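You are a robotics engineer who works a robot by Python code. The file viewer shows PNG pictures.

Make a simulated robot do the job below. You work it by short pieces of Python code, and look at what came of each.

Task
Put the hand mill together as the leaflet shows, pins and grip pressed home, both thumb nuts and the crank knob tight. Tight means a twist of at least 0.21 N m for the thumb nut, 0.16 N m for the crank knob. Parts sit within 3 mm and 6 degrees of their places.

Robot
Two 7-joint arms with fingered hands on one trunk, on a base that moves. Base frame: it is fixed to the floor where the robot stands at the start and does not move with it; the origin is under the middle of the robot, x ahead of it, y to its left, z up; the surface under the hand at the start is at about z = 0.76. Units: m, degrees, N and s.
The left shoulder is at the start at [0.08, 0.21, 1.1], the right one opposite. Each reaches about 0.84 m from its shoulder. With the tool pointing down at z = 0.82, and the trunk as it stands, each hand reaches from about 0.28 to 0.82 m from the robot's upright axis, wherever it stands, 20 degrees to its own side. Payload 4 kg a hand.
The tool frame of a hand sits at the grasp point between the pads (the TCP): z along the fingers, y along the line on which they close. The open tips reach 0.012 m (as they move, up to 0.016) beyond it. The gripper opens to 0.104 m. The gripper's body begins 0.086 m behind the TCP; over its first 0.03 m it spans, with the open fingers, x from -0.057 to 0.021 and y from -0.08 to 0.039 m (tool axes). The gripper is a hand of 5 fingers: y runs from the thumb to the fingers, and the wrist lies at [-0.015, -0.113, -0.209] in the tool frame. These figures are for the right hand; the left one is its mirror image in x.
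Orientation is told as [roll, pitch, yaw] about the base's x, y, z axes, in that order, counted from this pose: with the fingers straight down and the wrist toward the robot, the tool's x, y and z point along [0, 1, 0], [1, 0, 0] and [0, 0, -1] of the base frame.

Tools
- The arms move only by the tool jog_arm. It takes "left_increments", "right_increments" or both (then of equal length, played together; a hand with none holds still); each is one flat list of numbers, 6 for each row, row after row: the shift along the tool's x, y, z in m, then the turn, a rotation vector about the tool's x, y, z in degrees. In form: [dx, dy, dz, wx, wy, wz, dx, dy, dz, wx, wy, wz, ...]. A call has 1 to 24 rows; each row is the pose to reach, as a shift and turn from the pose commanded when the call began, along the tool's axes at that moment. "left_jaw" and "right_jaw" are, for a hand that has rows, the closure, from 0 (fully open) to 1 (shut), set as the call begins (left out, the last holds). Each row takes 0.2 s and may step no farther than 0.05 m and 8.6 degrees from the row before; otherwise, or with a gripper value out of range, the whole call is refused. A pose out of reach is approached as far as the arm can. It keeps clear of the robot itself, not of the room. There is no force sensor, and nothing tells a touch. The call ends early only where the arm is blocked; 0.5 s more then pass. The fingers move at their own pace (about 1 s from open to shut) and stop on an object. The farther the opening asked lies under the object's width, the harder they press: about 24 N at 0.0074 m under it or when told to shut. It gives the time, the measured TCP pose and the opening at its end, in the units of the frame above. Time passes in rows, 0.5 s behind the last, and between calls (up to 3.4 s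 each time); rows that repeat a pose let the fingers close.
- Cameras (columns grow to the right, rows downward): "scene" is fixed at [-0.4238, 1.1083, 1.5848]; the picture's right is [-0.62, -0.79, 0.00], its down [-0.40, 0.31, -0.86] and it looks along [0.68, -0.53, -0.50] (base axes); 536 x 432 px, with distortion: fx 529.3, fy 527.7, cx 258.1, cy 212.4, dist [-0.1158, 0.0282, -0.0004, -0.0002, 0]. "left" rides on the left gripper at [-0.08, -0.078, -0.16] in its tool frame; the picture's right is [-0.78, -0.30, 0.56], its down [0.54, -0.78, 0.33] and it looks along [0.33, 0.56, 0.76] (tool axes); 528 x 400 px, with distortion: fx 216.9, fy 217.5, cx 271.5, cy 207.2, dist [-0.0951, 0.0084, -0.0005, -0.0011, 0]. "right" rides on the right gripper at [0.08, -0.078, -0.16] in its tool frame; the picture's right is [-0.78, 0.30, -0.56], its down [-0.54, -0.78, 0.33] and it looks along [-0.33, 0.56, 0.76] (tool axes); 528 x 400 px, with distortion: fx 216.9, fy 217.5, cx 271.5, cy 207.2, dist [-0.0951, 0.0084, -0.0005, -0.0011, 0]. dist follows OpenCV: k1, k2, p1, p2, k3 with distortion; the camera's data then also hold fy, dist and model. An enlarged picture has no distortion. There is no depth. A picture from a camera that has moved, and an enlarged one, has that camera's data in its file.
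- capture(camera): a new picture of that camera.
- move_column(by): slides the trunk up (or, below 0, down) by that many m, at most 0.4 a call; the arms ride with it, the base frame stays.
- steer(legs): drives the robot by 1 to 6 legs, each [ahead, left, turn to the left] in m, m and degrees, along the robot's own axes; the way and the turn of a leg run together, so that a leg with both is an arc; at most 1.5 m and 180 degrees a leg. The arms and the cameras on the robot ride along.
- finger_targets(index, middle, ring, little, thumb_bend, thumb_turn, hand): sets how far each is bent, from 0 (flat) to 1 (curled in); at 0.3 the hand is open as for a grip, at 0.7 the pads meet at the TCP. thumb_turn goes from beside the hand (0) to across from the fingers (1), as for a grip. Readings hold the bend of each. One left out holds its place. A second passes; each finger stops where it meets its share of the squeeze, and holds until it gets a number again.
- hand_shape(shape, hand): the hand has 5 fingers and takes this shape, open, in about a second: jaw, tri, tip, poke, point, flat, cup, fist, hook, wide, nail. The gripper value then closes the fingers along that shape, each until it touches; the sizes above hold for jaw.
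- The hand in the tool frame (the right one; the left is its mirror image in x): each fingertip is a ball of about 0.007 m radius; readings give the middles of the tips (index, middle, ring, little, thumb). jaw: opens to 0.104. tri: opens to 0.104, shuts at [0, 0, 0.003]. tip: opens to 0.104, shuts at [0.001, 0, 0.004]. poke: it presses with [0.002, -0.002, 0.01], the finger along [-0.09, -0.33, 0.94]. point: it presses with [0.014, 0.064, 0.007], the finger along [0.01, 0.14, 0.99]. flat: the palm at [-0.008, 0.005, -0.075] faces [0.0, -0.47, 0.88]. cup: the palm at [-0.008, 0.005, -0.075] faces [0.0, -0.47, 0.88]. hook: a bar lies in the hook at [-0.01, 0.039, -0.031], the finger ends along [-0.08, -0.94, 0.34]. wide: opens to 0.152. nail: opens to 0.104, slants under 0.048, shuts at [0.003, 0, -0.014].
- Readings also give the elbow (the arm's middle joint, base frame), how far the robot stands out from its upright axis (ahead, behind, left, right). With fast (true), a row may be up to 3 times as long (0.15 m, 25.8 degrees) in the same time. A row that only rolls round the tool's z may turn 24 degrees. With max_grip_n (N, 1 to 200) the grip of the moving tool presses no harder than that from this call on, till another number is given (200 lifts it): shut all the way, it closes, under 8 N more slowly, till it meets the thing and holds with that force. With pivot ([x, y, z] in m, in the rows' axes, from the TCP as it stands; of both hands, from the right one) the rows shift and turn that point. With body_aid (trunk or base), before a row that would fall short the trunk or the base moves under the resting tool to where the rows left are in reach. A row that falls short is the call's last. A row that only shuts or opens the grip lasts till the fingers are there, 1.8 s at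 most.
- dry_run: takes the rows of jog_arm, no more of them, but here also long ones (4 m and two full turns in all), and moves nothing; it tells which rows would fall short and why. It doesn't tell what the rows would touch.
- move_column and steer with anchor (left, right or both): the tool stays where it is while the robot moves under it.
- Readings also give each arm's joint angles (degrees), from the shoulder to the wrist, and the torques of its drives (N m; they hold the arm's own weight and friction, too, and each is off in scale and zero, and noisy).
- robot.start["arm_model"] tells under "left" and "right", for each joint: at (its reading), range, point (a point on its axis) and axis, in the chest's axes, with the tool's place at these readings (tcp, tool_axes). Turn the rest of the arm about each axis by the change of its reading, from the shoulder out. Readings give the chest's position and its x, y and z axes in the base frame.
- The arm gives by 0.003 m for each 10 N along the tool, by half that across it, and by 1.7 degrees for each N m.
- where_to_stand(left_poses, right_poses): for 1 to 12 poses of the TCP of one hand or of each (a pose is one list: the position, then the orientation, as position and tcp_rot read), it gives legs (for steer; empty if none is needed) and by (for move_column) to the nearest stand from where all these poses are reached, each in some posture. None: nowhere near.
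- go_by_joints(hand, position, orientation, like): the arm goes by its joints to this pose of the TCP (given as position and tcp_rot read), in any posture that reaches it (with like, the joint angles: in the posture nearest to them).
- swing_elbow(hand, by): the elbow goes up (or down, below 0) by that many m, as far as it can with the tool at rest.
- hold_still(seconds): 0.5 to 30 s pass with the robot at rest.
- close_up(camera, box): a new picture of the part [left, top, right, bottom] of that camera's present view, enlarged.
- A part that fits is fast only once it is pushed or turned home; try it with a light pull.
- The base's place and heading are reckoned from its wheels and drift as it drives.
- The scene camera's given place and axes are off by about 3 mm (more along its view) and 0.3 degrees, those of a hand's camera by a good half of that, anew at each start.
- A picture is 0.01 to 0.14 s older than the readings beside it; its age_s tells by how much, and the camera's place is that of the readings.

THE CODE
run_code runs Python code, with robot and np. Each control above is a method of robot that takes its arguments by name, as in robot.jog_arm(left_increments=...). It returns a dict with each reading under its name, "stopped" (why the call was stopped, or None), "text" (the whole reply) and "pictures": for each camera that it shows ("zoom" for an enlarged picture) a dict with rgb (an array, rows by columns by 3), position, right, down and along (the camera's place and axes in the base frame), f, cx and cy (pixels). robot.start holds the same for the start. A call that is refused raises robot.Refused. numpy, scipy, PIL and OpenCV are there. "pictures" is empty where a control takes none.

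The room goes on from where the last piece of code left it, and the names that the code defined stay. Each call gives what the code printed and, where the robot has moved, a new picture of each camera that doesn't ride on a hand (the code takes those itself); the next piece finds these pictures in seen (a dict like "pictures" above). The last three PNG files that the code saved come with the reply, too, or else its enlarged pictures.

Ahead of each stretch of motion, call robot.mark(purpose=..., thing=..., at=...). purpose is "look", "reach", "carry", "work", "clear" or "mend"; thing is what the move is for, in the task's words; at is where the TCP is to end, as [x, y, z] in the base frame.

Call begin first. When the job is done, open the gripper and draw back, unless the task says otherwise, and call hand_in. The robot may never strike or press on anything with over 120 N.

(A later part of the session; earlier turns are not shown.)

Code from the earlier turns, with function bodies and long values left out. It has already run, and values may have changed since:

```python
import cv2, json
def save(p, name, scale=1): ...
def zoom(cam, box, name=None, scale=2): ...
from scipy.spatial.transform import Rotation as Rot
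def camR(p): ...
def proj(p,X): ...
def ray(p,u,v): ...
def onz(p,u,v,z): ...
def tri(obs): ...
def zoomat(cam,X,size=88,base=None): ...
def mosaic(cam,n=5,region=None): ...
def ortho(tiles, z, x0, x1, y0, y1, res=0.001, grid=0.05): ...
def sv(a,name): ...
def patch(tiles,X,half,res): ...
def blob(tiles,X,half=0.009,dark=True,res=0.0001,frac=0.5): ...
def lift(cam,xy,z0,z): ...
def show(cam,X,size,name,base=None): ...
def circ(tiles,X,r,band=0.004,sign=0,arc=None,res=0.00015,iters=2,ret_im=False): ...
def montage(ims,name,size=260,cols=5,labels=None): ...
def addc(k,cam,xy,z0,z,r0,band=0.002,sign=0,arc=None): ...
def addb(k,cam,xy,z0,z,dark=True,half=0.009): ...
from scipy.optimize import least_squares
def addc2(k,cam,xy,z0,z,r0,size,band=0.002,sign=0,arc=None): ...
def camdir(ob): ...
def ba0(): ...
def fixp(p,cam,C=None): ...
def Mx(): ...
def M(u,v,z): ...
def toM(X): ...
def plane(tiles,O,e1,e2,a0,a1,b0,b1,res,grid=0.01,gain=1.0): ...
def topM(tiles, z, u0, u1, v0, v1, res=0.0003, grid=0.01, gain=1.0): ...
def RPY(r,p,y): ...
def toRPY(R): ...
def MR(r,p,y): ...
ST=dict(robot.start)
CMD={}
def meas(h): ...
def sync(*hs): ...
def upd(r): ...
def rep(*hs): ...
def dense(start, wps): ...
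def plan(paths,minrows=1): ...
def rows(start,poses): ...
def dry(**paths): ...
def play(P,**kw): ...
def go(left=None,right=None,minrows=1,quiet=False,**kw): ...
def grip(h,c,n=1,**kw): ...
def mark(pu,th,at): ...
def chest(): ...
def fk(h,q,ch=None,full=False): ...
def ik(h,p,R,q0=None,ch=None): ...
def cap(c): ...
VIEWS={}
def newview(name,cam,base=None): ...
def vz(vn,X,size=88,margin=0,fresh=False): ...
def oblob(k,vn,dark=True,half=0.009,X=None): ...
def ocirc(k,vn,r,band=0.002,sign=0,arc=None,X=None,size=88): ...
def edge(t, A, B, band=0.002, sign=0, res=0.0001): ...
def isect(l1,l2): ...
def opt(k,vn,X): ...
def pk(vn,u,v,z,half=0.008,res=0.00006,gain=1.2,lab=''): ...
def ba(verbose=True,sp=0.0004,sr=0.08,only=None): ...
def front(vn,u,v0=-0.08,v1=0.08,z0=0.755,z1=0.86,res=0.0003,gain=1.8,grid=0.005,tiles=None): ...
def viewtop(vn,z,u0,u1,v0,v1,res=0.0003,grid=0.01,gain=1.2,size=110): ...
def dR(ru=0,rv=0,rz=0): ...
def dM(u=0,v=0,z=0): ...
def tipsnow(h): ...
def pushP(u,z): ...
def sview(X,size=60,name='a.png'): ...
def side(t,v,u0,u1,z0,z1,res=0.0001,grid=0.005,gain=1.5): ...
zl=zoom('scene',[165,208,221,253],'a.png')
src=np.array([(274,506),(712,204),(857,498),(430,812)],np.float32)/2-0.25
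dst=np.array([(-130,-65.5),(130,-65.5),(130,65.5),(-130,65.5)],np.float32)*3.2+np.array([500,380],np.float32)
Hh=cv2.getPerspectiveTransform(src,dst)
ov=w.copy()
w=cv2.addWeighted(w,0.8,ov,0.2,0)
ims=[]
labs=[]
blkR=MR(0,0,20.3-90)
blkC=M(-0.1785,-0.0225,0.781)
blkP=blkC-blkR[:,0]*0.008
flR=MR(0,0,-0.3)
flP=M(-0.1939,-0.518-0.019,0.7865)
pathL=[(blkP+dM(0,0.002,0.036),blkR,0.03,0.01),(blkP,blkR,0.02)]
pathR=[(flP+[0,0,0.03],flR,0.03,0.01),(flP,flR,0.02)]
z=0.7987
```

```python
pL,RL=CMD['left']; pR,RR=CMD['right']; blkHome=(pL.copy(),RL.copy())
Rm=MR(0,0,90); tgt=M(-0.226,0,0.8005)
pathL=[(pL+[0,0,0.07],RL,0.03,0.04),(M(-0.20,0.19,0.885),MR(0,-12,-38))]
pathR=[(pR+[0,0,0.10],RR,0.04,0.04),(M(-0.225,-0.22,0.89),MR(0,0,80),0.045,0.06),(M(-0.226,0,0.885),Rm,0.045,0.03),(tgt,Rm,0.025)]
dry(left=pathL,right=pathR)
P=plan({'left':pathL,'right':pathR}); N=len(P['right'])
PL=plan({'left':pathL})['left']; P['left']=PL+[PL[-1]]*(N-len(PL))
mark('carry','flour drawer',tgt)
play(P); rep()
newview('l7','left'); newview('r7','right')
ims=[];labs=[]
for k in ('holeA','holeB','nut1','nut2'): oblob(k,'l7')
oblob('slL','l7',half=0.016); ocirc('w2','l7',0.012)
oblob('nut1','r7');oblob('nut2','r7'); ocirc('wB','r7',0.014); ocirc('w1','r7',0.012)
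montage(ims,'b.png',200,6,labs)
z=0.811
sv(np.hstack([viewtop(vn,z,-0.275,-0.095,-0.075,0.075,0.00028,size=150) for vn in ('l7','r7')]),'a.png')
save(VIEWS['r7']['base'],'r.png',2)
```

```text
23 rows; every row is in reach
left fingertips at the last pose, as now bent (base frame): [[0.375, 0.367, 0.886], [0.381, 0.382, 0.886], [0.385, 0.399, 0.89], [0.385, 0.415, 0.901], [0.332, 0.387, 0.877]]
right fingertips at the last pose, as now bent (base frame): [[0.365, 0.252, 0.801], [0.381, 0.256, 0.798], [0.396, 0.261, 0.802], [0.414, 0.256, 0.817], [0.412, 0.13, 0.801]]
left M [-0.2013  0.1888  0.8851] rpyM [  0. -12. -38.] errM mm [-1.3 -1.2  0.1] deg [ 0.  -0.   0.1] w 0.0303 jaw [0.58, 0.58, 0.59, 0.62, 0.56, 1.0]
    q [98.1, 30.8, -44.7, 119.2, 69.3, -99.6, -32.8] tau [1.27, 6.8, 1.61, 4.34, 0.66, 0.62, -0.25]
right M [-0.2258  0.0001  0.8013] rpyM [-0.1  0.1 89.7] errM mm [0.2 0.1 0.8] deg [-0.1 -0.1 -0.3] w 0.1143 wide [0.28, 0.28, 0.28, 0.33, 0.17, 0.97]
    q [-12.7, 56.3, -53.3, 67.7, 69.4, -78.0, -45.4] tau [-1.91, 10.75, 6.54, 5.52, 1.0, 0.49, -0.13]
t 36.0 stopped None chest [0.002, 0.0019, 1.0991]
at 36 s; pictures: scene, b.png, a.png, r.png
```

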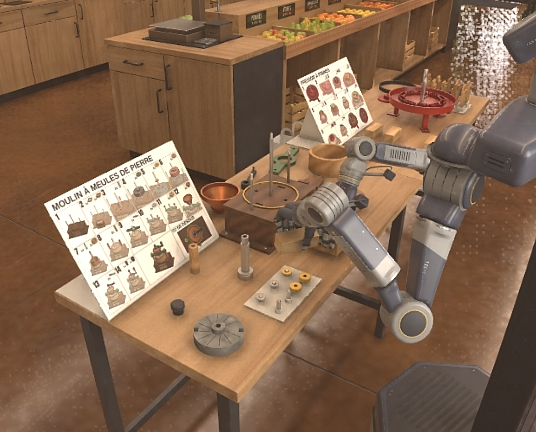

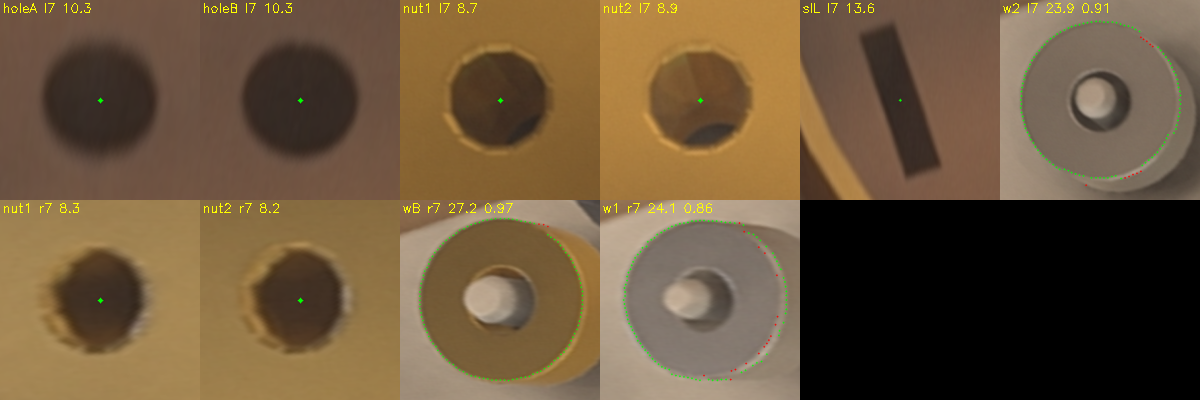

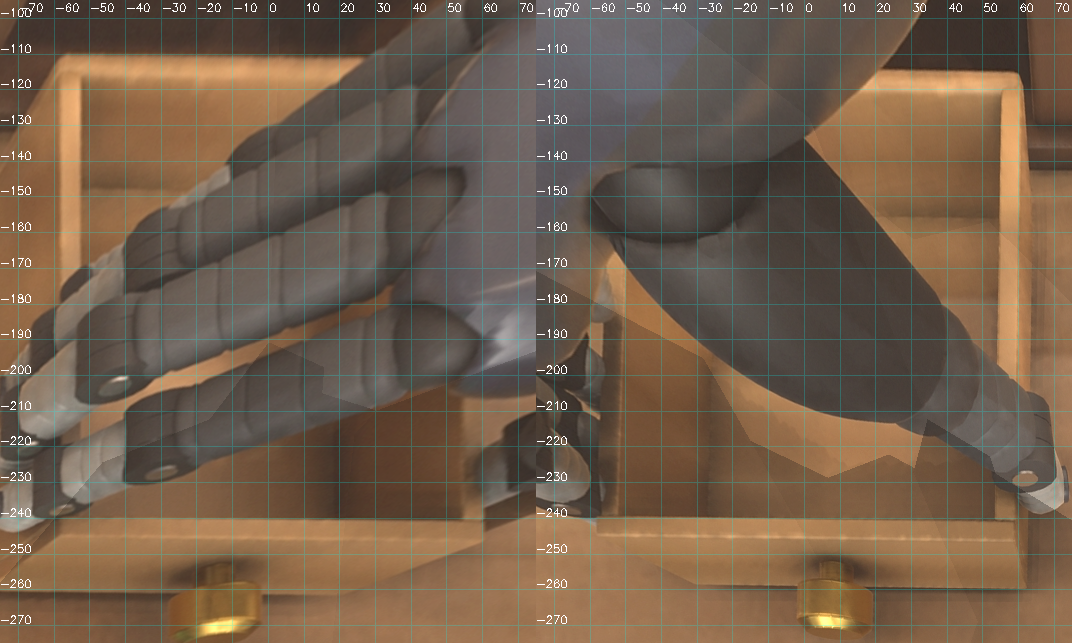

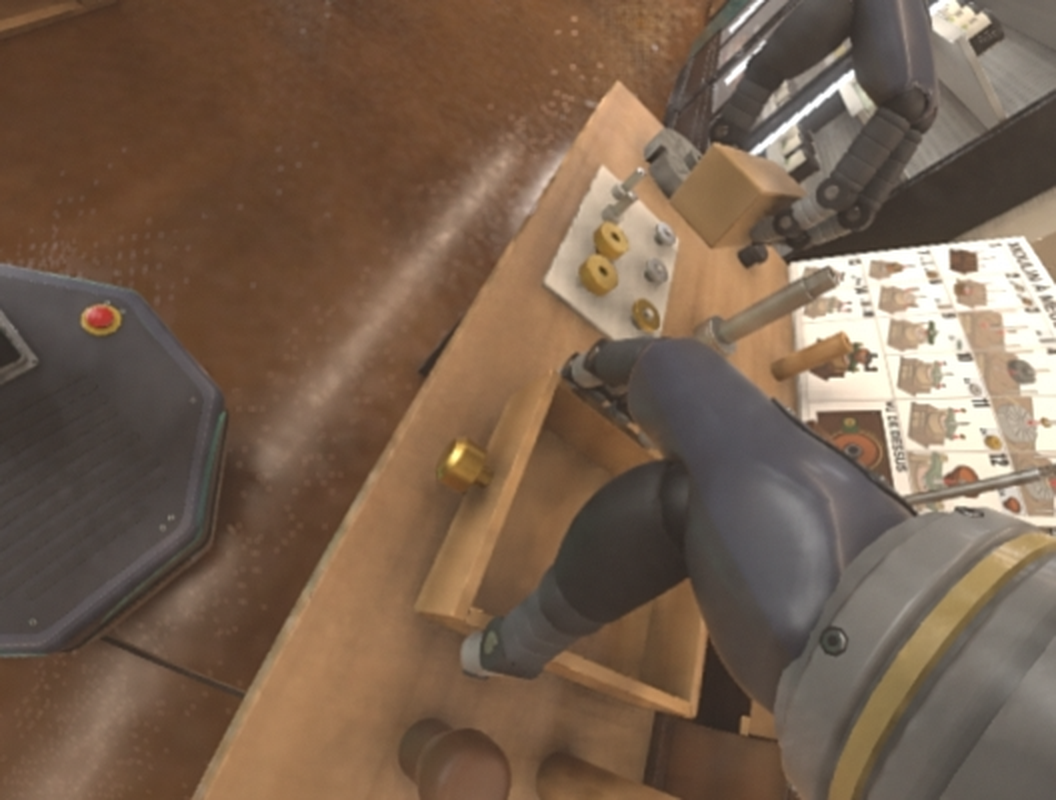

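```python
ba(only=[])
z=0.811
a=np.hstack([pk('l7',-0.245,0.058,z),pk('l7',-0.246,-0.058,z),pk('l7',-0.116,0.055,z),pk('l7',-0.148,0.04,z)])
b=np.hstack([pk('r7',-0.245,0.058,z),pk('r7',-0.246,-0.058,z),pk('r7',-0.120,-0.057,z),pk('r7',-0.258,-0.06,z)])
sv(np.vstack([a,b]),'a.png')
sv(np.hstack([front('r7',-0.0795,-0.075,-0.04,0.765,0.83,0.00012)]),'b.png')
```

```text
[[-1.7   1.65 -1.36 -0.27 -0.16 -0.05]
 [-1.43  0.4  -4.49  0.2   0.   -0.09]
 [-1.32 -1.15 -0.09  0.01  0.08 -0.04]]
sd [[1.3, 1.3, 1.8], [0.8, 0.6, 0.9], [0.6, 0.6, 0.9]]
l0 [ 0.13 -0.1  -0.23] [-0.03 -0.02 -0.05]
r0 [-0.16 -0.15 -0.66] [ 0.01  0.02 -0.01]
l1 [-0.3   0.31  0.47] [-0.03 -0.05 -0.01]
r1 [ 0.05 -0.5   0.21] [-0.03 -0.05  0.  ]
l3 [-0.14 -0.57  0.12] [-0.07 -0.02  0.  ]
r5 [0.38 0.2  0.09] [ 0.01 -0.   -0.04]
l7 [ 0.3   0.52 -0.27] [0.08 0.06 0.03]
r7 [-0.27  0.21  0.31] [ 0.06 -0.    0.05]
at 36 s; pictures: a.png, b.png
```

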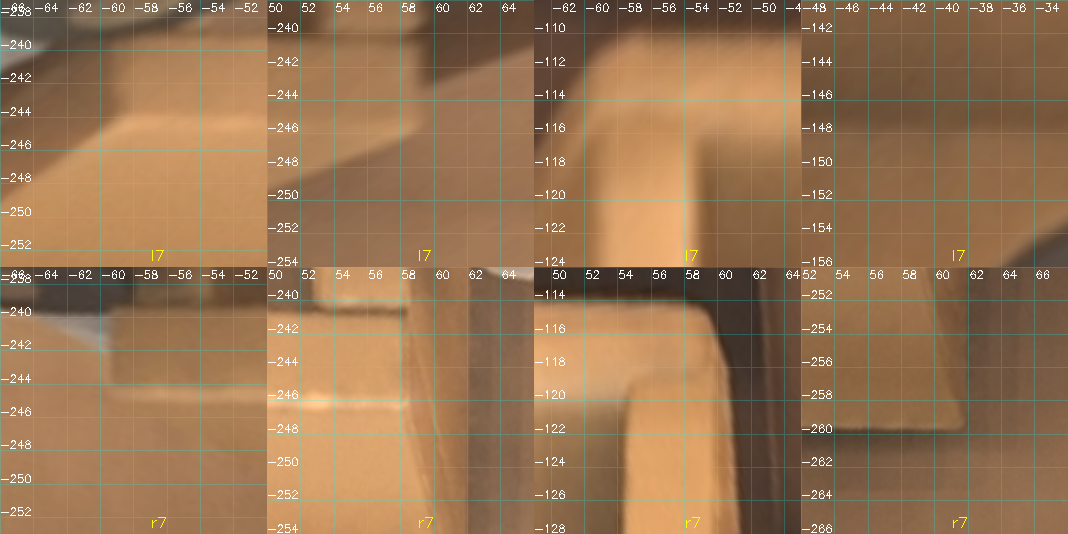

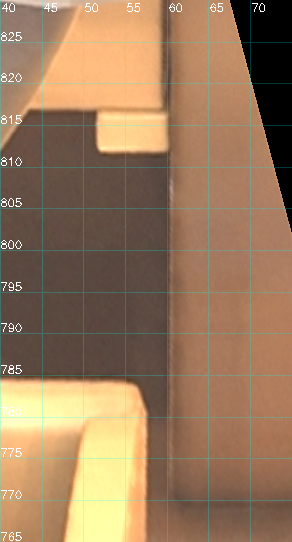

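```python
def pkxy(u0,v0,z,px,py,half=0.008): s=2*half/267; return M(u0+half-(py%267)*s, v0+half-(px%267)*s, z)
def fitrigid(obs,x0):
    # obs: (view, world point on its ray, model point); x0: u,v,z,ru,rv,rz in mill frame
    def pose(x): return M(*x[:3]), Mx()@Rot.from_rotvec(np.radians(x[3:])).as_matrix()
    def f(x):
        p,R=pose(x); r=[]
        for vn,X,m in obs:
            o=VIEWS[vn]['fix']['position']; w=(X-o)/np.linalg.norm(X-o); d=p+R@np.array(m)-o; r+=list((d-w*(d@w))*1000)
        return r
    s=least_squares(f,x0,x_scale=[.001]*3+[1]*3); print('pose',(s.x[:3]*1000).round(1),s.x[3:].round(2),'res',np.linalg.norm(s.fun.reshape(-1,3),axis=1).round(2)); return pose(s.x)
obs=[('l7',pkxy(-0.245,0.058,z,122,122),(0,0.0584,0)),('l7',pkxy(-0.246,-0.058,z,418,129),(0,-0.0584,0)),('l7',pkxy(-0.116,0.055,z,699,142),(0.131,0.0532,0)),
     ('r7',pkxy(-0.245,0.058,z,111,394),(0,0.0584,0)),('r7',pkxy(-0.246,-0.058,z,409,406),(0,-0.0584,0)),('r7',pkxy(-0.120,-0.057,z,627,385),(0.131,-0.0532,0)),('r7',pkxy(-0.258,-0.06,z,964,429),(0,-0.0586,-0.0392))]
p,R=fitrigid(obs,[-0.245,0,0.811,0,0,0])
for m in ((0.137,0.0586,0),(0.137,-0.0586,0),(0.137,0.0586,-0.0392),(0.137,-0.0586,-0.0392)): print(toM(p+R@np.array(m)))
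```

```text
pose [-245.6    0.3  811.6] [ 0.13  1.43 -0.72] res [0.48 0.38 0.34 0.09 0.48 0.43 0.08]
[-0.1079  0.0572  0.8083]
[-0.1094 -0.06    0.808 ]
[-0.1089  0.0573  0.7691]
[-0.1103 -0.0599  0.7688]
at 36 s; pictures: none, as the robot has not moved
```

```python
p,R=CMD['right']; tgt=p+dM(0.021,0,-0.0009)
mark('carry','flour drawer',tgt)
go(right=[(tgt,dR(0,-1.43,0.72)@R,0.012)])
newview('l8','left'); newview('r8','right')
ims=[];labs=[]
for k in ('holeA','holeB','nut1','nut2'): oblob(k,'l8')
oblob('nut1','r8');oblob('nut2','r8'); ocirc('wB','r8',0.014); ocirc('w1','r8',0.012)
ba(verbose=False)
z=0.810
a=np.hstack([pk('l8',-0.225,0.058,z),pk('l8',-0.225,-0.058,z),pk('l8',-0.094,0.055,z),pk('l8',-0.094,0.055,z)])
b=np.hstack([pk('r8',-0.225,0.058,z),pk('r8',-0.225,-0.058,z),pk('r8',-0.094,-0.055,z),pk('r8',-0.237,-0.06,z)])
sv(np.vstack([a,b]),'a.png')
vz('r8',M(-0.085,-0.055,0.79),88,fresh=True);vz('l8',M(-0.085,0.055,0.79),88,fresh=True)
sv(np.hstack([front('l8',-0.087,0.04,0.075,0.76,0.83,0.00012),front('r8',-0.087,-0.075,-0.04,0.76,0.83,0.00012),front('r8',-0.0795,-0.075,-0.04,0.76,0.83,0.00012)]),'b.png')
```

```text
right M [-0.2052  0.0002  0.8002] rpyM [-1.3  0.2 91. ] errM mm [-0.2  0.2  0.6] deg [-0.2  0.1  0.2] w 0.114 wide [0.28, 0.28, 0.28, 0.33, 0.17, 0.97]
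    q [-14.4, 58.4, -52.1, 62.2, 70.6, -77.2, -50.2] tau [-1.27, 11.17, 6.47, 5.86, 0.92, 0.41, -0.09]
t 36.9 stopped None chest [0.002, 0.0021, 1.0991]
at 37 s; pictures: scene, a.png, b.png
```

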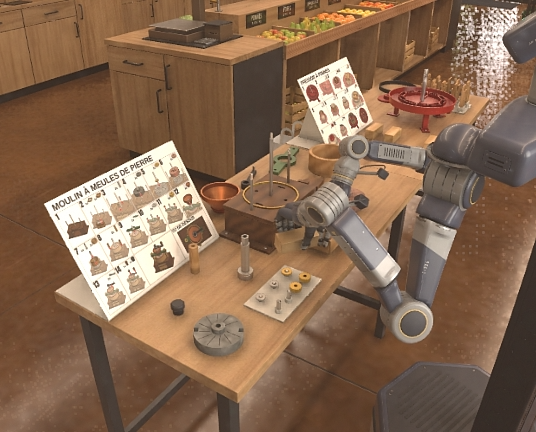

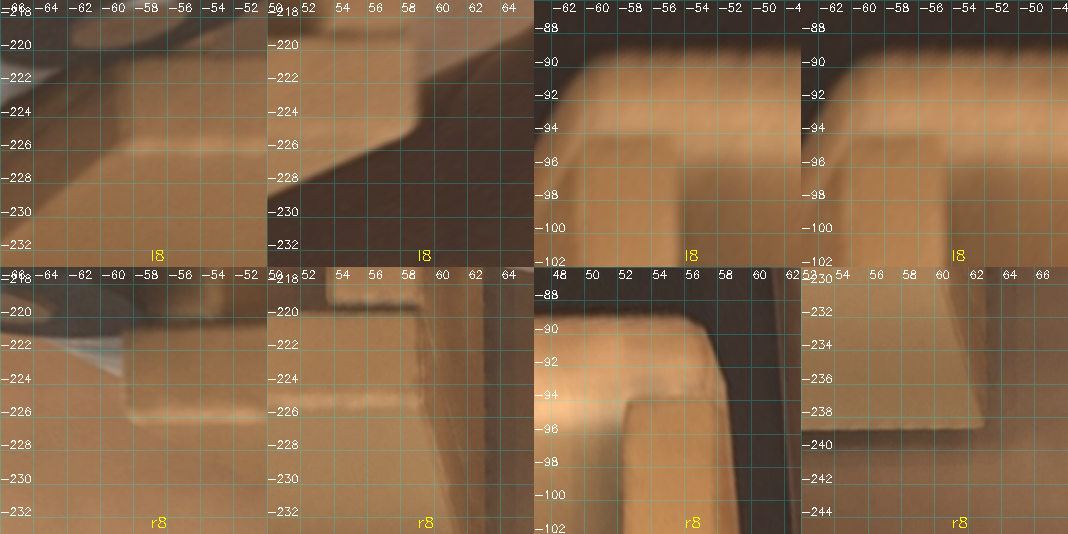

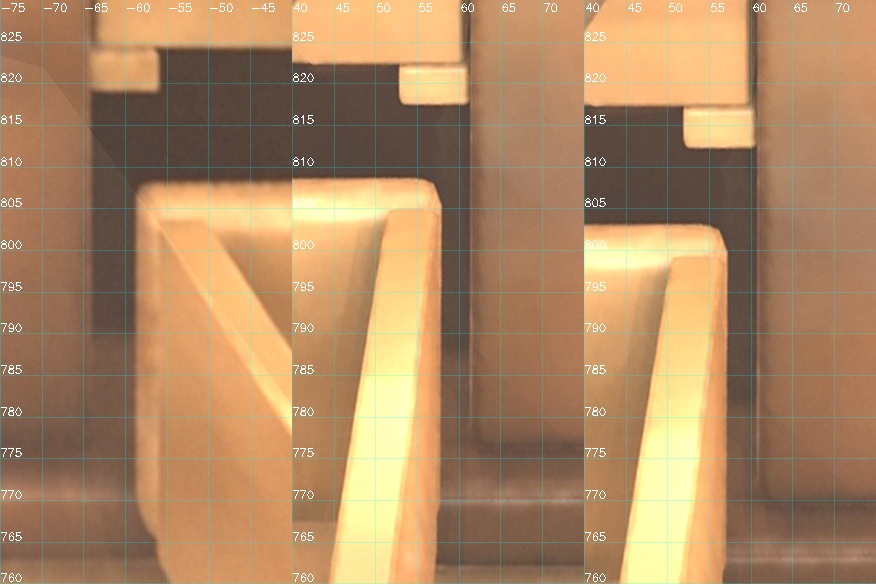

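```python
p,R=CMD['right']; R2=dR(0,0,-0.45)@R; tgt=p+dM(0.059,0,0.0)
mark('carry','flour drawer',tgt)
go(right=[(p+dM(0.003,0,0.0002),R2,0.006,0.001),(tgt,R2,0.012)])
print(ST['right_fingertips'])
newview('l9','left')
save(vz('l9',M(-0.11,0.04,0.815),120,fresh=True),'b.png',2); save(cap('right'),'r.png',2)
```

```text
right M [-0.1474  0.0006  0.8   ] rpyM [-1.5 -0.  90.4] errM mm [-1.4  0.6  0.4] deg [ 0.  -0.1  0.2] w 0.114 wide [0.28, 0.28, 0.28, 0.33, 0.17, 0.97]
    q [-20.8, 66.2, -49.5, 42.1, 75.2, -74.9, -60.8] tau [-1.6, 12.84, 5.43, 5.96, 1.15, 0.4, -0.1]
t 38.7 stopped None chest [0.0022, 0.0021, 1.0994]
[[0.0056, 0.0642, -0.0007], [-0.01, 0.0635, 0.002], [-0.0273, 0.0627, -0.0012], [-0.0421, 0.0552, -0.0179], [-0.0001, -0.0665, -0.0018]]
at 39 s; pictures: scene, b.png, r.png
```

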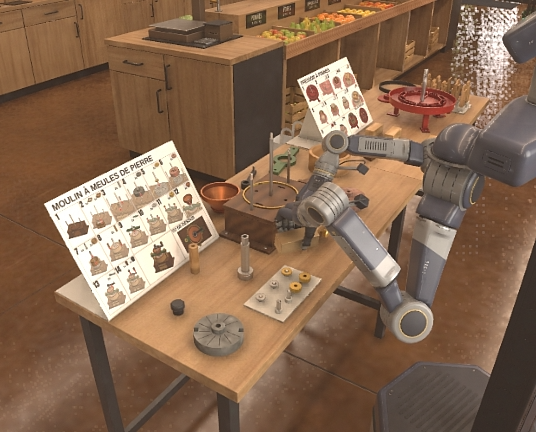

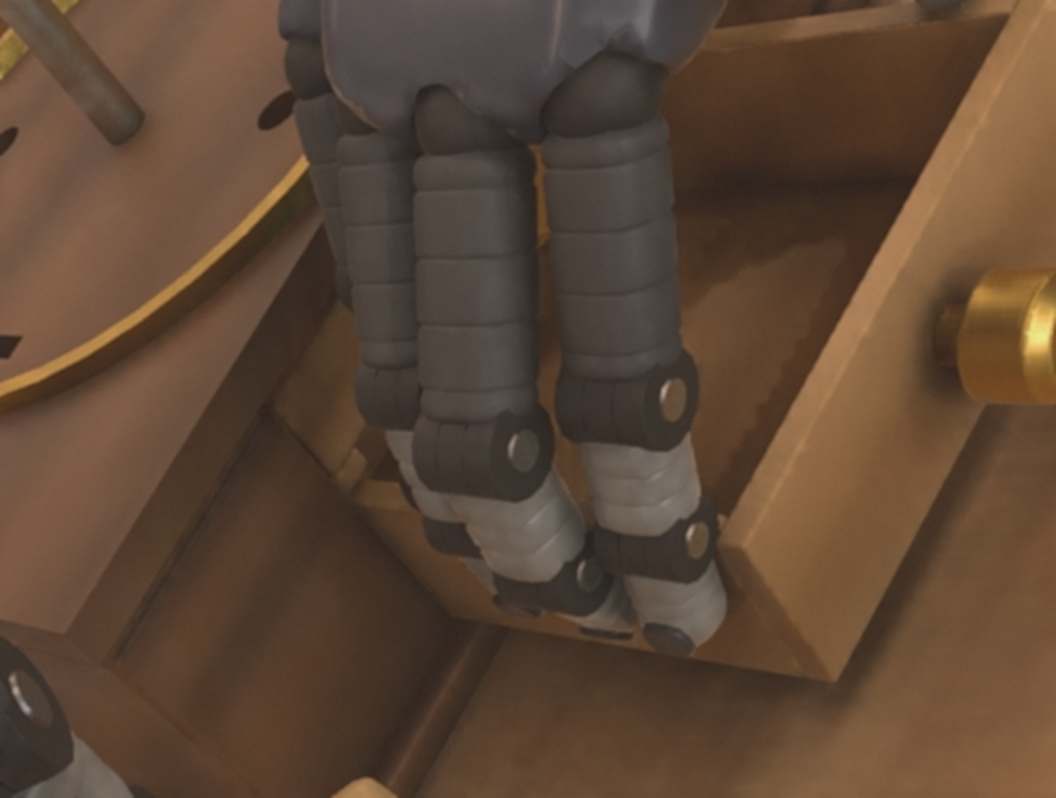

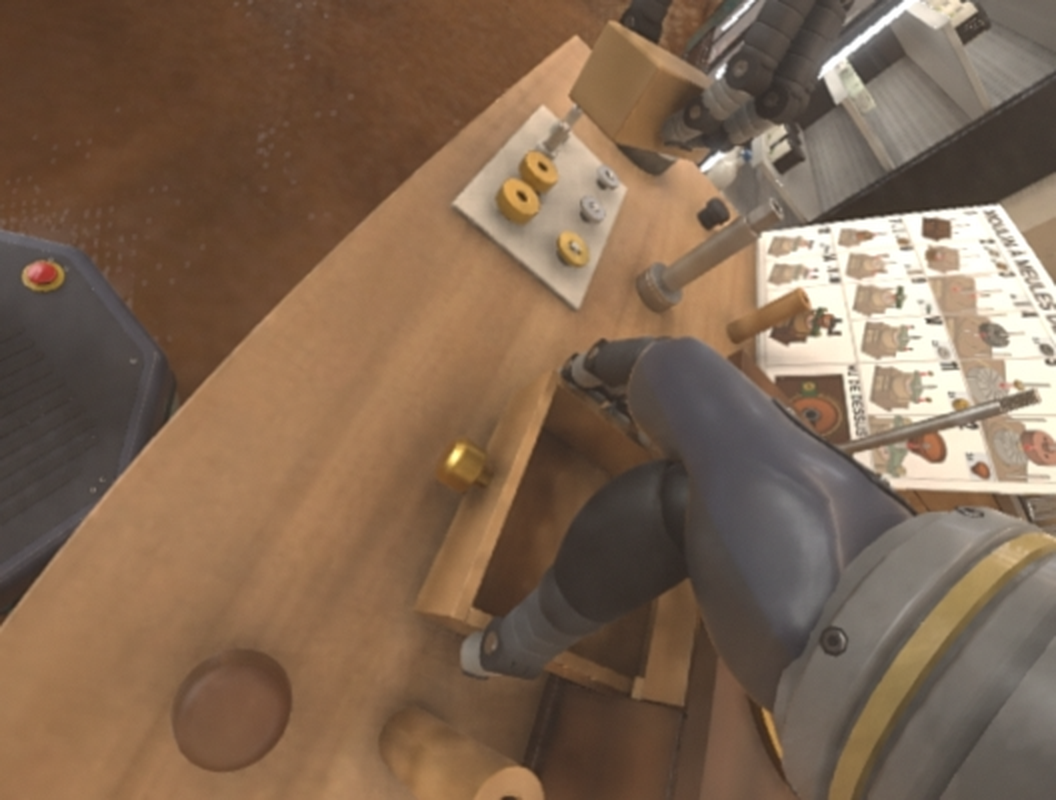

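```python
p,R=CMD['right']; Rq=MR(0,-12,5); ptT=np.array([0.014,0.063,0.0])
def pokeP(u,z): return M(u,0,z)-Rq@ptT
hov=pokeP(-0.225,0.83)
path=[(p+dM(-0.02,0.002,0.045),R,0.03,0.02),(hov,Rq)]
dry(right=path+[(pokeP(-0.205,0.787),Rq),(pokeP(-0.107,0.79),Rq)])
mark('clear','flour drawer',hov)
grip('right',0.12)
go(right=path)
upd(robot.hand_shape(shape='point',hand='right')); print(ST['right_fingertips'],ST['right_bend']); print(toM(tipsnow('right')[0]))
newview('l9','left'); newview('r9','right')
sv(np.hstack([viewtop(vn,0.805,-0.20,-0.10,-0.075,0.075,0.00028,size=150) for vn in ('l9','r9')]),'a.png')
save(VIEWS['l9']['base'],'l.png',2)
```

```text
18 rows; every row is in reach
right fingertips at the last pose, as now bent (base frame): [[0.508, 0.223, 0.791], [0.514, 0.209, 0.788], [0.521, 0.193, 0.791], [0.516, 0.175, 0.806], [0.394, 0.166, 0.765]]
right M [-0.1476  0.0006  0.8003] rpyM [-1.6 -0.  90.6] errM mm [-1.6  0.6  0.7] deg [ 0.  -0.2  0.3] w 0.1335 wide [0.22, 0.22, 0.2, 0.15, 0.0, 1.0]
    q [-20.7, 66.2, -49.5, 42.2, 75.2, -74.8, -60.8] tau [-1.64, 12.42, 5.45, 5.24, 1.06, 0.25, -0.1]
t 40.0 stopped None chest [0.0021, 0.0021, 1.0994]
    tips [[0.006, 0.073, -0.007], [-0.0117, 0.0732, -0.0062], [-0.0269, 0.0745, -0.009], [-0.0433, 0.0681, -0.0276], [-0.0006, -0.0732, -0.0067]]
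right M [-0.2862 -0.0182  0.817 ] rpyM [ -0.1 -12.2   4.9] errM mm [-1.   1.1  0.1] deg [-0.1 -0.2 -0.2] w 0.1335 wide [0.22, 0.22, 0.2, 0.15, 0.0, 1.0]
    q [-17.5, 33.7, -64.3, 106.0, -11.8, -94.9, 57.5] tau [-1.06, 6.84, 4.64, 5.48, -0.64, 0.28, -0.14]
t 43.3 stopped None chest [0.0012, 0.0021, 1.1002]
[[0.0146, 0.0672, -0.0014], [-0.0105, -0.0075, -0.0547], [-0.0249, -0.0105, -0.0592], [-0.0371, -0.0095, -0.0601], [0.0189, 0.0334, -0.027]] [0.25, 0.98, 0.98, 0.96, 1.0, 0.58]
[[-0.2224  0.002   0.832 ]
 [-0.3032 -0.0307  0.869 ]
 [-0.3052 -0.0459  0.872 ]
 [-0.3049 -0.0576  0.873 ]
 [-0.2606  0.0013  0.85  ]]
at 45 s; pictures: scene, a.png, l.png
```

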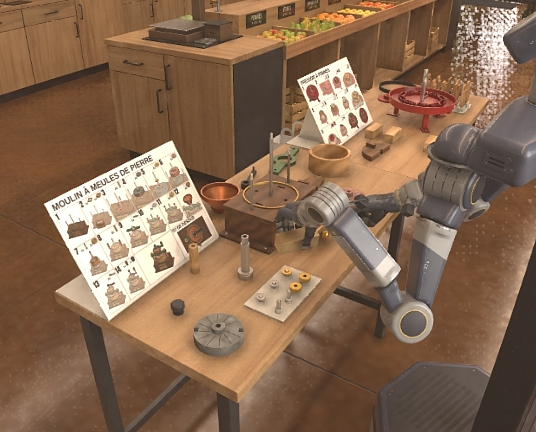

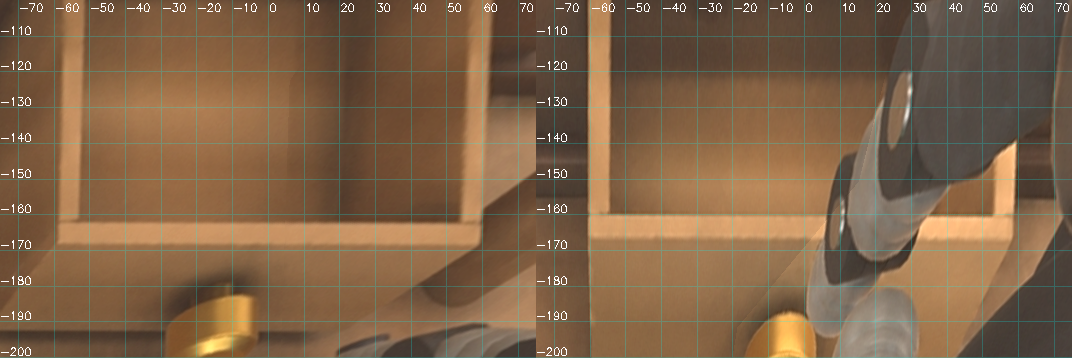

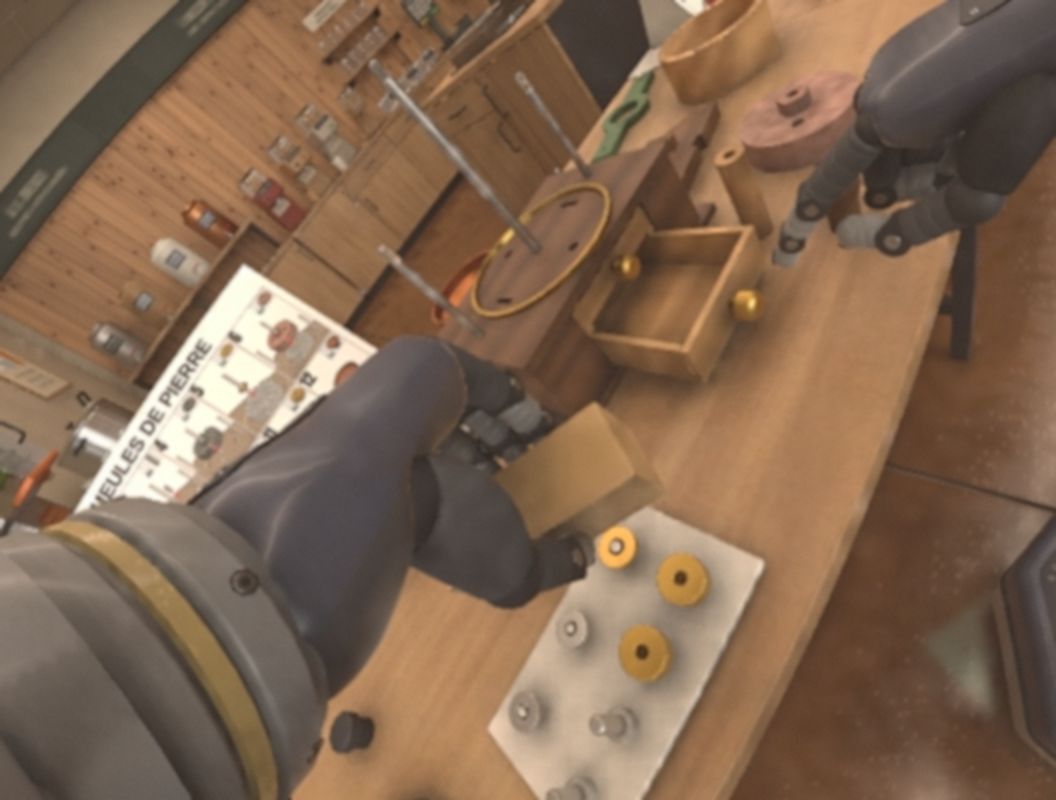

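```python
ptT=np.array([0.0146,0.0672,-0.0014])
tgt=pokeP(-0.1085,0.789)
mark('work','flour drawer',tgt)
go(right=[(pokeP(-0.215,0.785),Rq,0.025,0.008),(pokeP(-0.198,0.785),Rq,0.012,0.003),(pokeP(-0.178,0.789),Rq,0.010,0.004),(pokeP(-0.12,0.789),Rq,0.018,0.002),(tgt,Rq,0.007)])
print(ST['right_fingertips'])
newview('l9','left')
t=vz('l9',M(-0.085,0.02,0.80),88,fresh=True); save(t,'a.png',2)
sv(front('l9',-0.078,-0.075,0.075,0.76,0.86,0.00015),'b.png')
```

```text
right M [-0.1729 -0.0204  0.7739] rpyM [ -0.3 -12.1   5.1] errM mm [-0.4 -0.1  0.2] deg [-0.3 -0.1 -0. ] w 0.0958 point [0.29, 1.0, 1.0, 1.0, 0.98, 0.87]
    q [-17.1, 41.0, -59.1, 83.1, -4.4, -74.7, 55.1] tau [-1.77, 9.1, 5.22, 6.13, -0.7, 0.37, -0.08]
t 47.6 stopped None chest [0.0015, 0.0022, 1.1002]
[[0.0131, 0.0629, -0.0005], [-0.0101, -0.0069, -0.0563], [-0.0241, -0.0101, -0.063], [-0.0371, -0.0087, -0.067], [0.0181, 0.0309, -0.0277]]
at 48 s; pictures: scene, a.png, b.png
```

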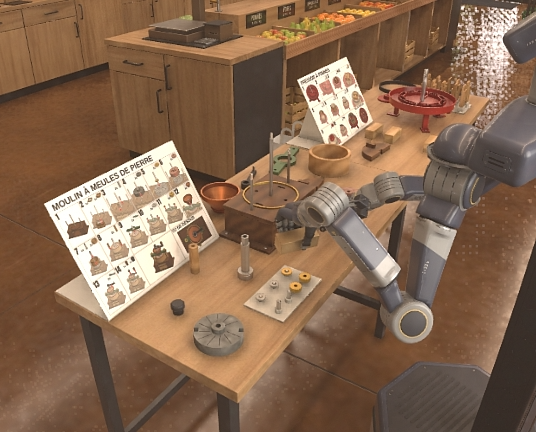

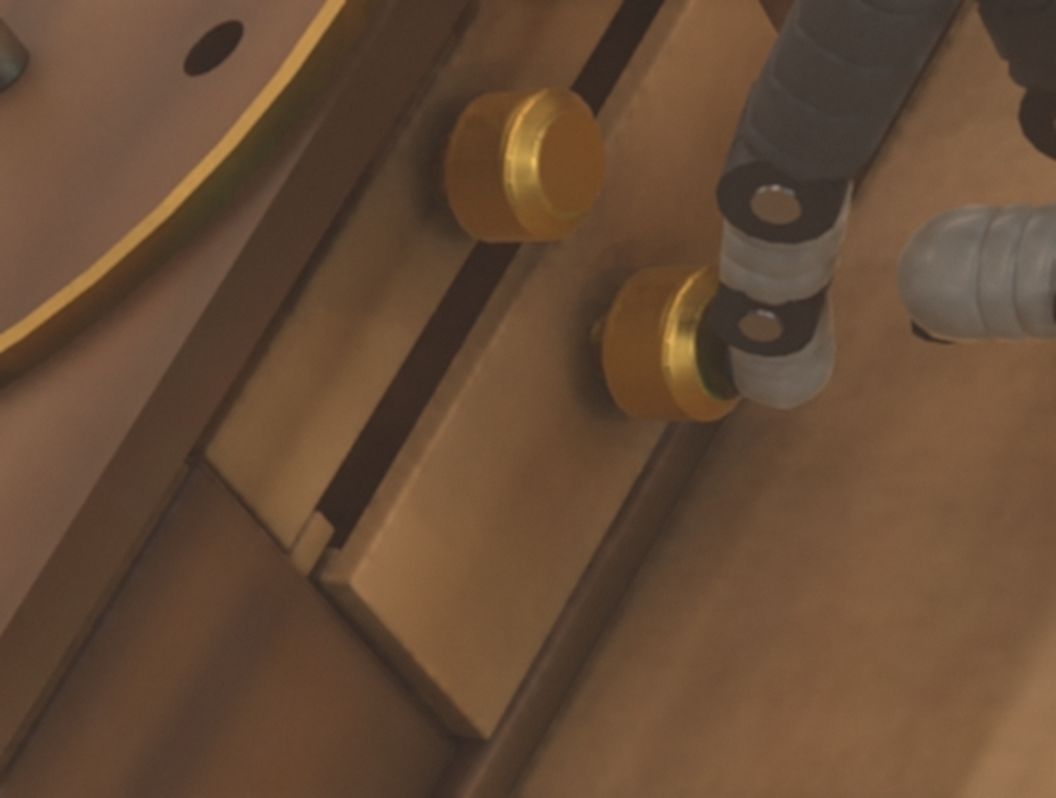

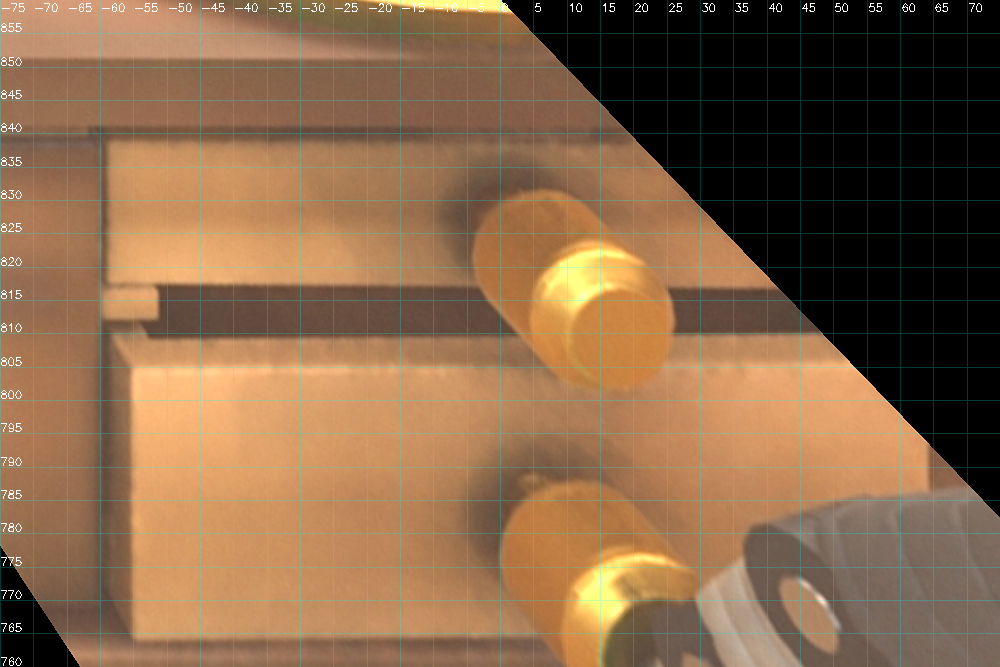

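```python
p,R=CMD['right']; tgt=p+dM(0.0062,0,0)
mark('work','flour drawer',tgt)
go(right=[(tgt,R,0.005)])
print(ST['right_fingertips'])
newview('l9','left')
t=vz('l9',M(-0.085,0.01,0.80),100,fresh=True)
sv(front('l9',-0.078,-0.075,0.075,0.76,0.86,0.00015),'b.png')
sv(viewtop('l9',0.80,-0.26,-0.14,0.17,0.36,0.0002),'a.png')
```

```text
right M [-0.1673 -0.0204  0.7739] rpyM [ -0.3 -12.1   5.1] errM mm [-1.  -0.1  0.2] deg [-0.3 -0.1 -0. ] w 0.0002 point [0.29, 1.0, 1.0, 1.0, 0.98, 0.87]
    q [-17.5, 41.7, -58.6, 81.8, -4.0, -74.0, 55.0] tau [-1.39, 9.46, 5.3, 5.77, -0.61, 0.5, -0.11]
t 48.5 stopped None chest [0.0015, 0.0022, 1.1002]
[[0.014, 0.0614, 0.0003], [-0.0101, -0.0069, -0.0563], [-0.0241, -0.0101, -0.063], [-0.0371, -0.0087, -0.067], [0.0181, 0.0309, -0.0277]]
at 48 s; pictures: scene, b.png, a.png
```

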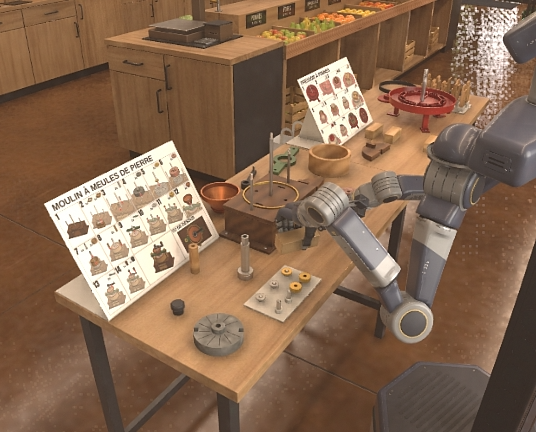

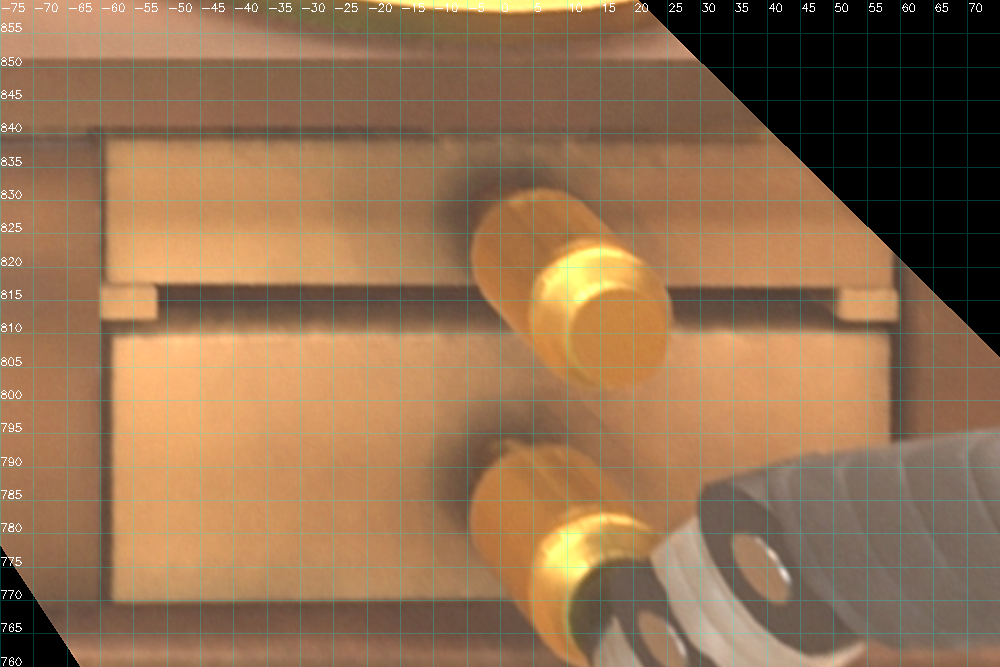

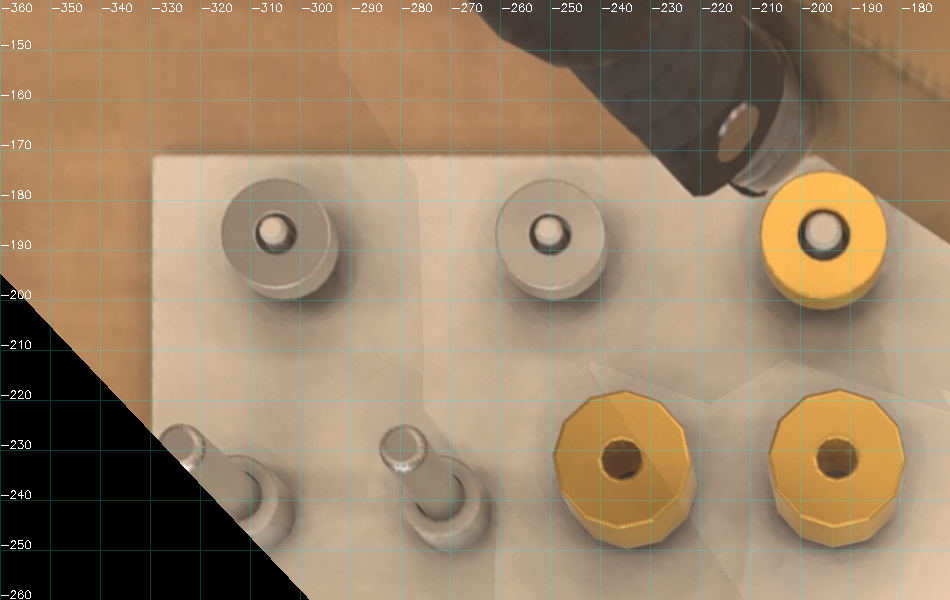

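```python
def seq(P,h,delay=0):
    P[h]=[CMD[h]]*delay+P[h]; return P
def both(left,right,dl=0,dr=0):
    a=[CMD['left']]*dl+plan({'left':left})['left']; b=[CMD['right']]*dr+plan({'right':right})['right']; N=max(len(a),len(b))
    return {'left':a+[a[-1]]*(N-len(a)),'right':b+[b[-1]]*(N-len(b))}
def dryP(P):
    N=len(next(iter(P.values()))); idx=list(range(N)) if N<=24 else [int(round(i)) for i in np.linspace(0,N-1,24)]
    r=robot.dry_run(**{h+'_increments':rows(CMD[h],[P[h][i] for i in idx]) for h in P}); s=r['text'].split('\n')[0]; print(N,'rows;',s[:400]); return s.startswith('every row')
p,R=CMD['right']; parkR=(M(-0.20,-0.21,0.91),MR(0,-12,33))
pathR=[(p+dM(-0.035,0,0.01),R,0.025,0.015),(p+dM(-0.05,-0.01,0.11),R,0.04,0.05),parkR]
pb,Rb=blkHome
pathL=[(pb+[0,0,0.075],Rb,0.045,0.04),(pb+[0,0,0.012],Rb,0.03,0.004),(pb+[0,0,-0.0008],Rb,0.008)]
P=both(pathL,pathR,dl=5)
if dryP(P):
    mark('carry','stray block back to its place',pb)
    play(P); rep()
    t=sview(M(-0.18,-0.02,0.79),70)
    newview('r10','right'); save(VIEWS['r10']['base'],'r.png',2)
```

```text
15 rows; every row is in reach
left M [-0.186  -0.0288  0.7797] rpyM [ -0.   -0.2 -69.8] errM mm [ 0.  -3.5 -0.5] deg [-0.2 -0.1 -0. ] w 0.0307 jaw [0.58, 0.58, 0.59, 0.62, 0.57, 1.0]
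    q [64.3, 31.5, -66.5, 107.4, 53.4, -85.7, -31.9] tau [1.0, 7.05, 1.8, 4.72, 0.57, 0.15, -0.24]
right M [-0.2013 -0.2086  0.9114] rpyM [ -0.2 -11.9  33.2] errM mm [-1.3  1.4  1.4] deg [-0.2 -0.   0.1] w 0.0002 point [0.29, 1.0, 1.0, 1.0, 0.98, 0.87]
    q [20.1, 45.4, -45.1, 106.5, 46.5, -84.0, -3.1] tau [-1.43, 7.33, 4.85, 4.68, 0.26, 0.86, -0.12]
t 52.6 stopped None chest [0.0021, 0.002, 1.0997]
at 53 s; pictures: scene, a.png, r.png
```

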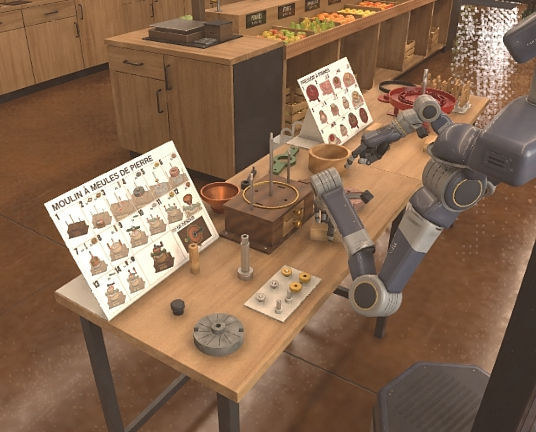

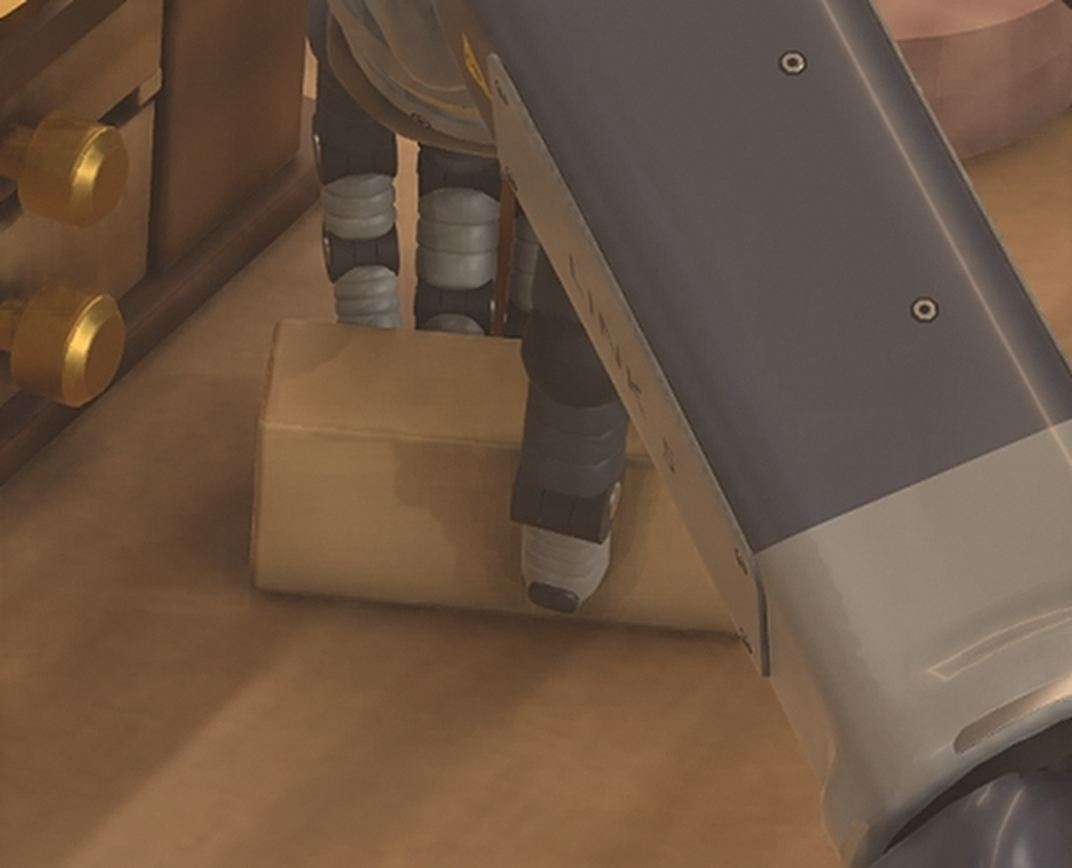

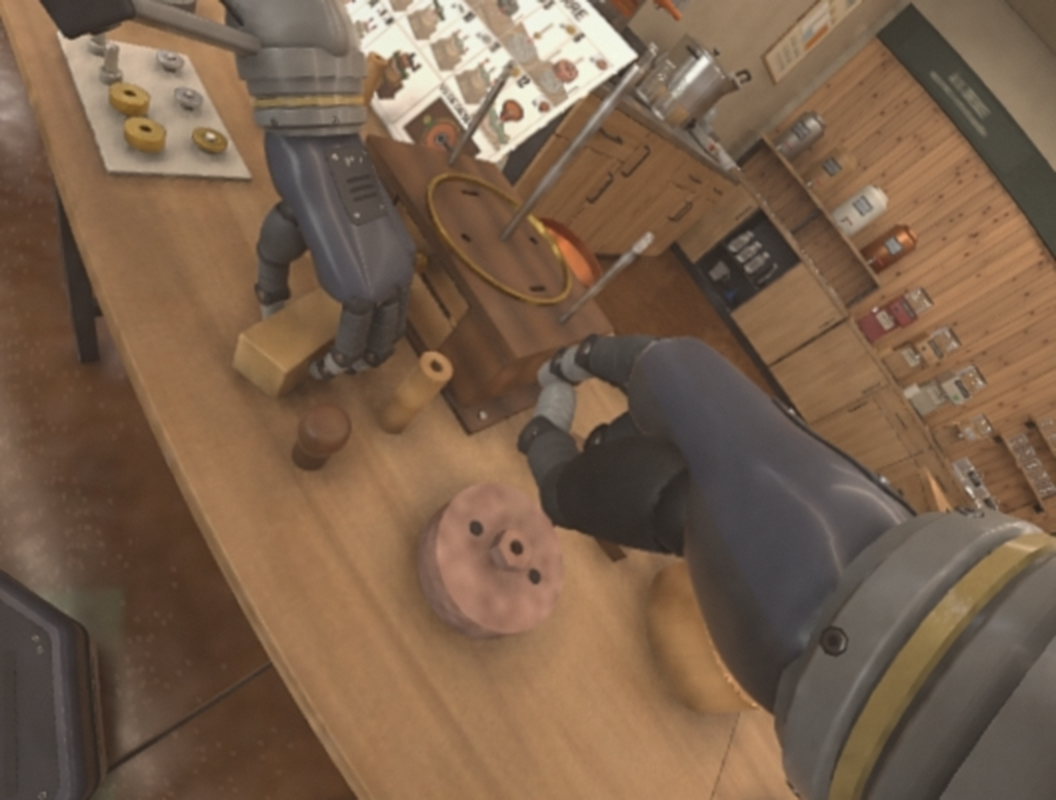

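```python
ims=[];labs=[]
for k in ('holeA','holeB','runL','runR','nut1','nut2'): oblob(k,'r10')
oblob('slL','r10',half=0.016);oblob('slR','r10',half=0.016); ocirc('run','r10',0.055,size=110); ocirc('wB','r10',0.014)
for k in ('nut1','nut2'): oblob(k,'l9')
ocirc('wB','l9',0.014);ocirc('w1','l9',0.012);ocirc('w2','l9',0.012); oblob('holeB','l9')
montage(ims,'b.png',150,8,labs)
ba(only=['holeA','holeB','slL','slR','wB','w1','w2','nut1','nut2','run'])
def pk2(vn,X,half=0.008,gain=1.2,fresh=False):
    m=toM(X)
    if fresh: vz(vn,X,60,fresh=True)
    return pk(vn,m[0],m[1],m[2],half,2*half/267,gain)
z=0.797
sv(np.vstack([np.hstack([pk(vn,-0.225,v,z) for vn in ('l0','l9','s')]) for v in (0.281,0.327)]),'a.png')
```

```text
[[-1.19  1.29 -1.3  -0.29 -0.17 -0.09]
 [-1.21  0.53 -4.45  0.17  0.01 -0.1 ]
 [-1.24 -1.01  0.17  0.    0.06 -0.09]]
sd [[1.2, 1.2, 1.6], [0.7, 0.6, 0.8], [0.6, 0.5, 0.8]]
l0 [ 0.11 -0.09 -0.15] [-0.02 -0.03 -0.05]
r0 [-0.26  0.07 -0.58] [ 0.03  0.02 -0.02]
l1 [-0.4   0.26  0.6 ] [-0.03 -0.07 -0.02]
r1 [-0.24 -0.48  0.3 ] [-0.01 -0.03 -0.01]
l3 [-0.22 -0.63  0.26] [-0.08 -0.04 -0.01]
r5 [0.37 0.21 0.03] [ 0.03 -0.02 -0.02]
l7 [ 0.21  0.44 -0.13] [0.08 0.05 0.02]
r7 [-0.6   0.27  0.46] [0.09 0.01 0.08]
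l8 [ 0.32  0.41 -0.3 ] [0.06 0.05 0.02]
r8 [ 0.39  0.02 -0.12] [-0.   -0.02 -0.05]
l9 [-0.03 -0.25 -0.19] [-0.05  0.    0.01]
r10 [ 0.35 -0.27 -0.13] [-0.07  0.02  0.01]
holeA [ 49.3  -0.2 854.8] []
holeB [-49.7  -0.1 854.7] []
nut1 [-223.4  238.6  781.3] []
nut2 [-223.1  192.2  781.2] []
run [-139.4 -236.1  789.4] []
slL [ -0.   59.3 854.8] []
slR [ -0.2 -59.8 854.7] []
w1 [-172.1  255.2  777.4] []
w2 [-171.9  315.2  777.7] []
wB [-172.1  195.1  777.5] []
at 53 s; pictures: b.png, a.png
```

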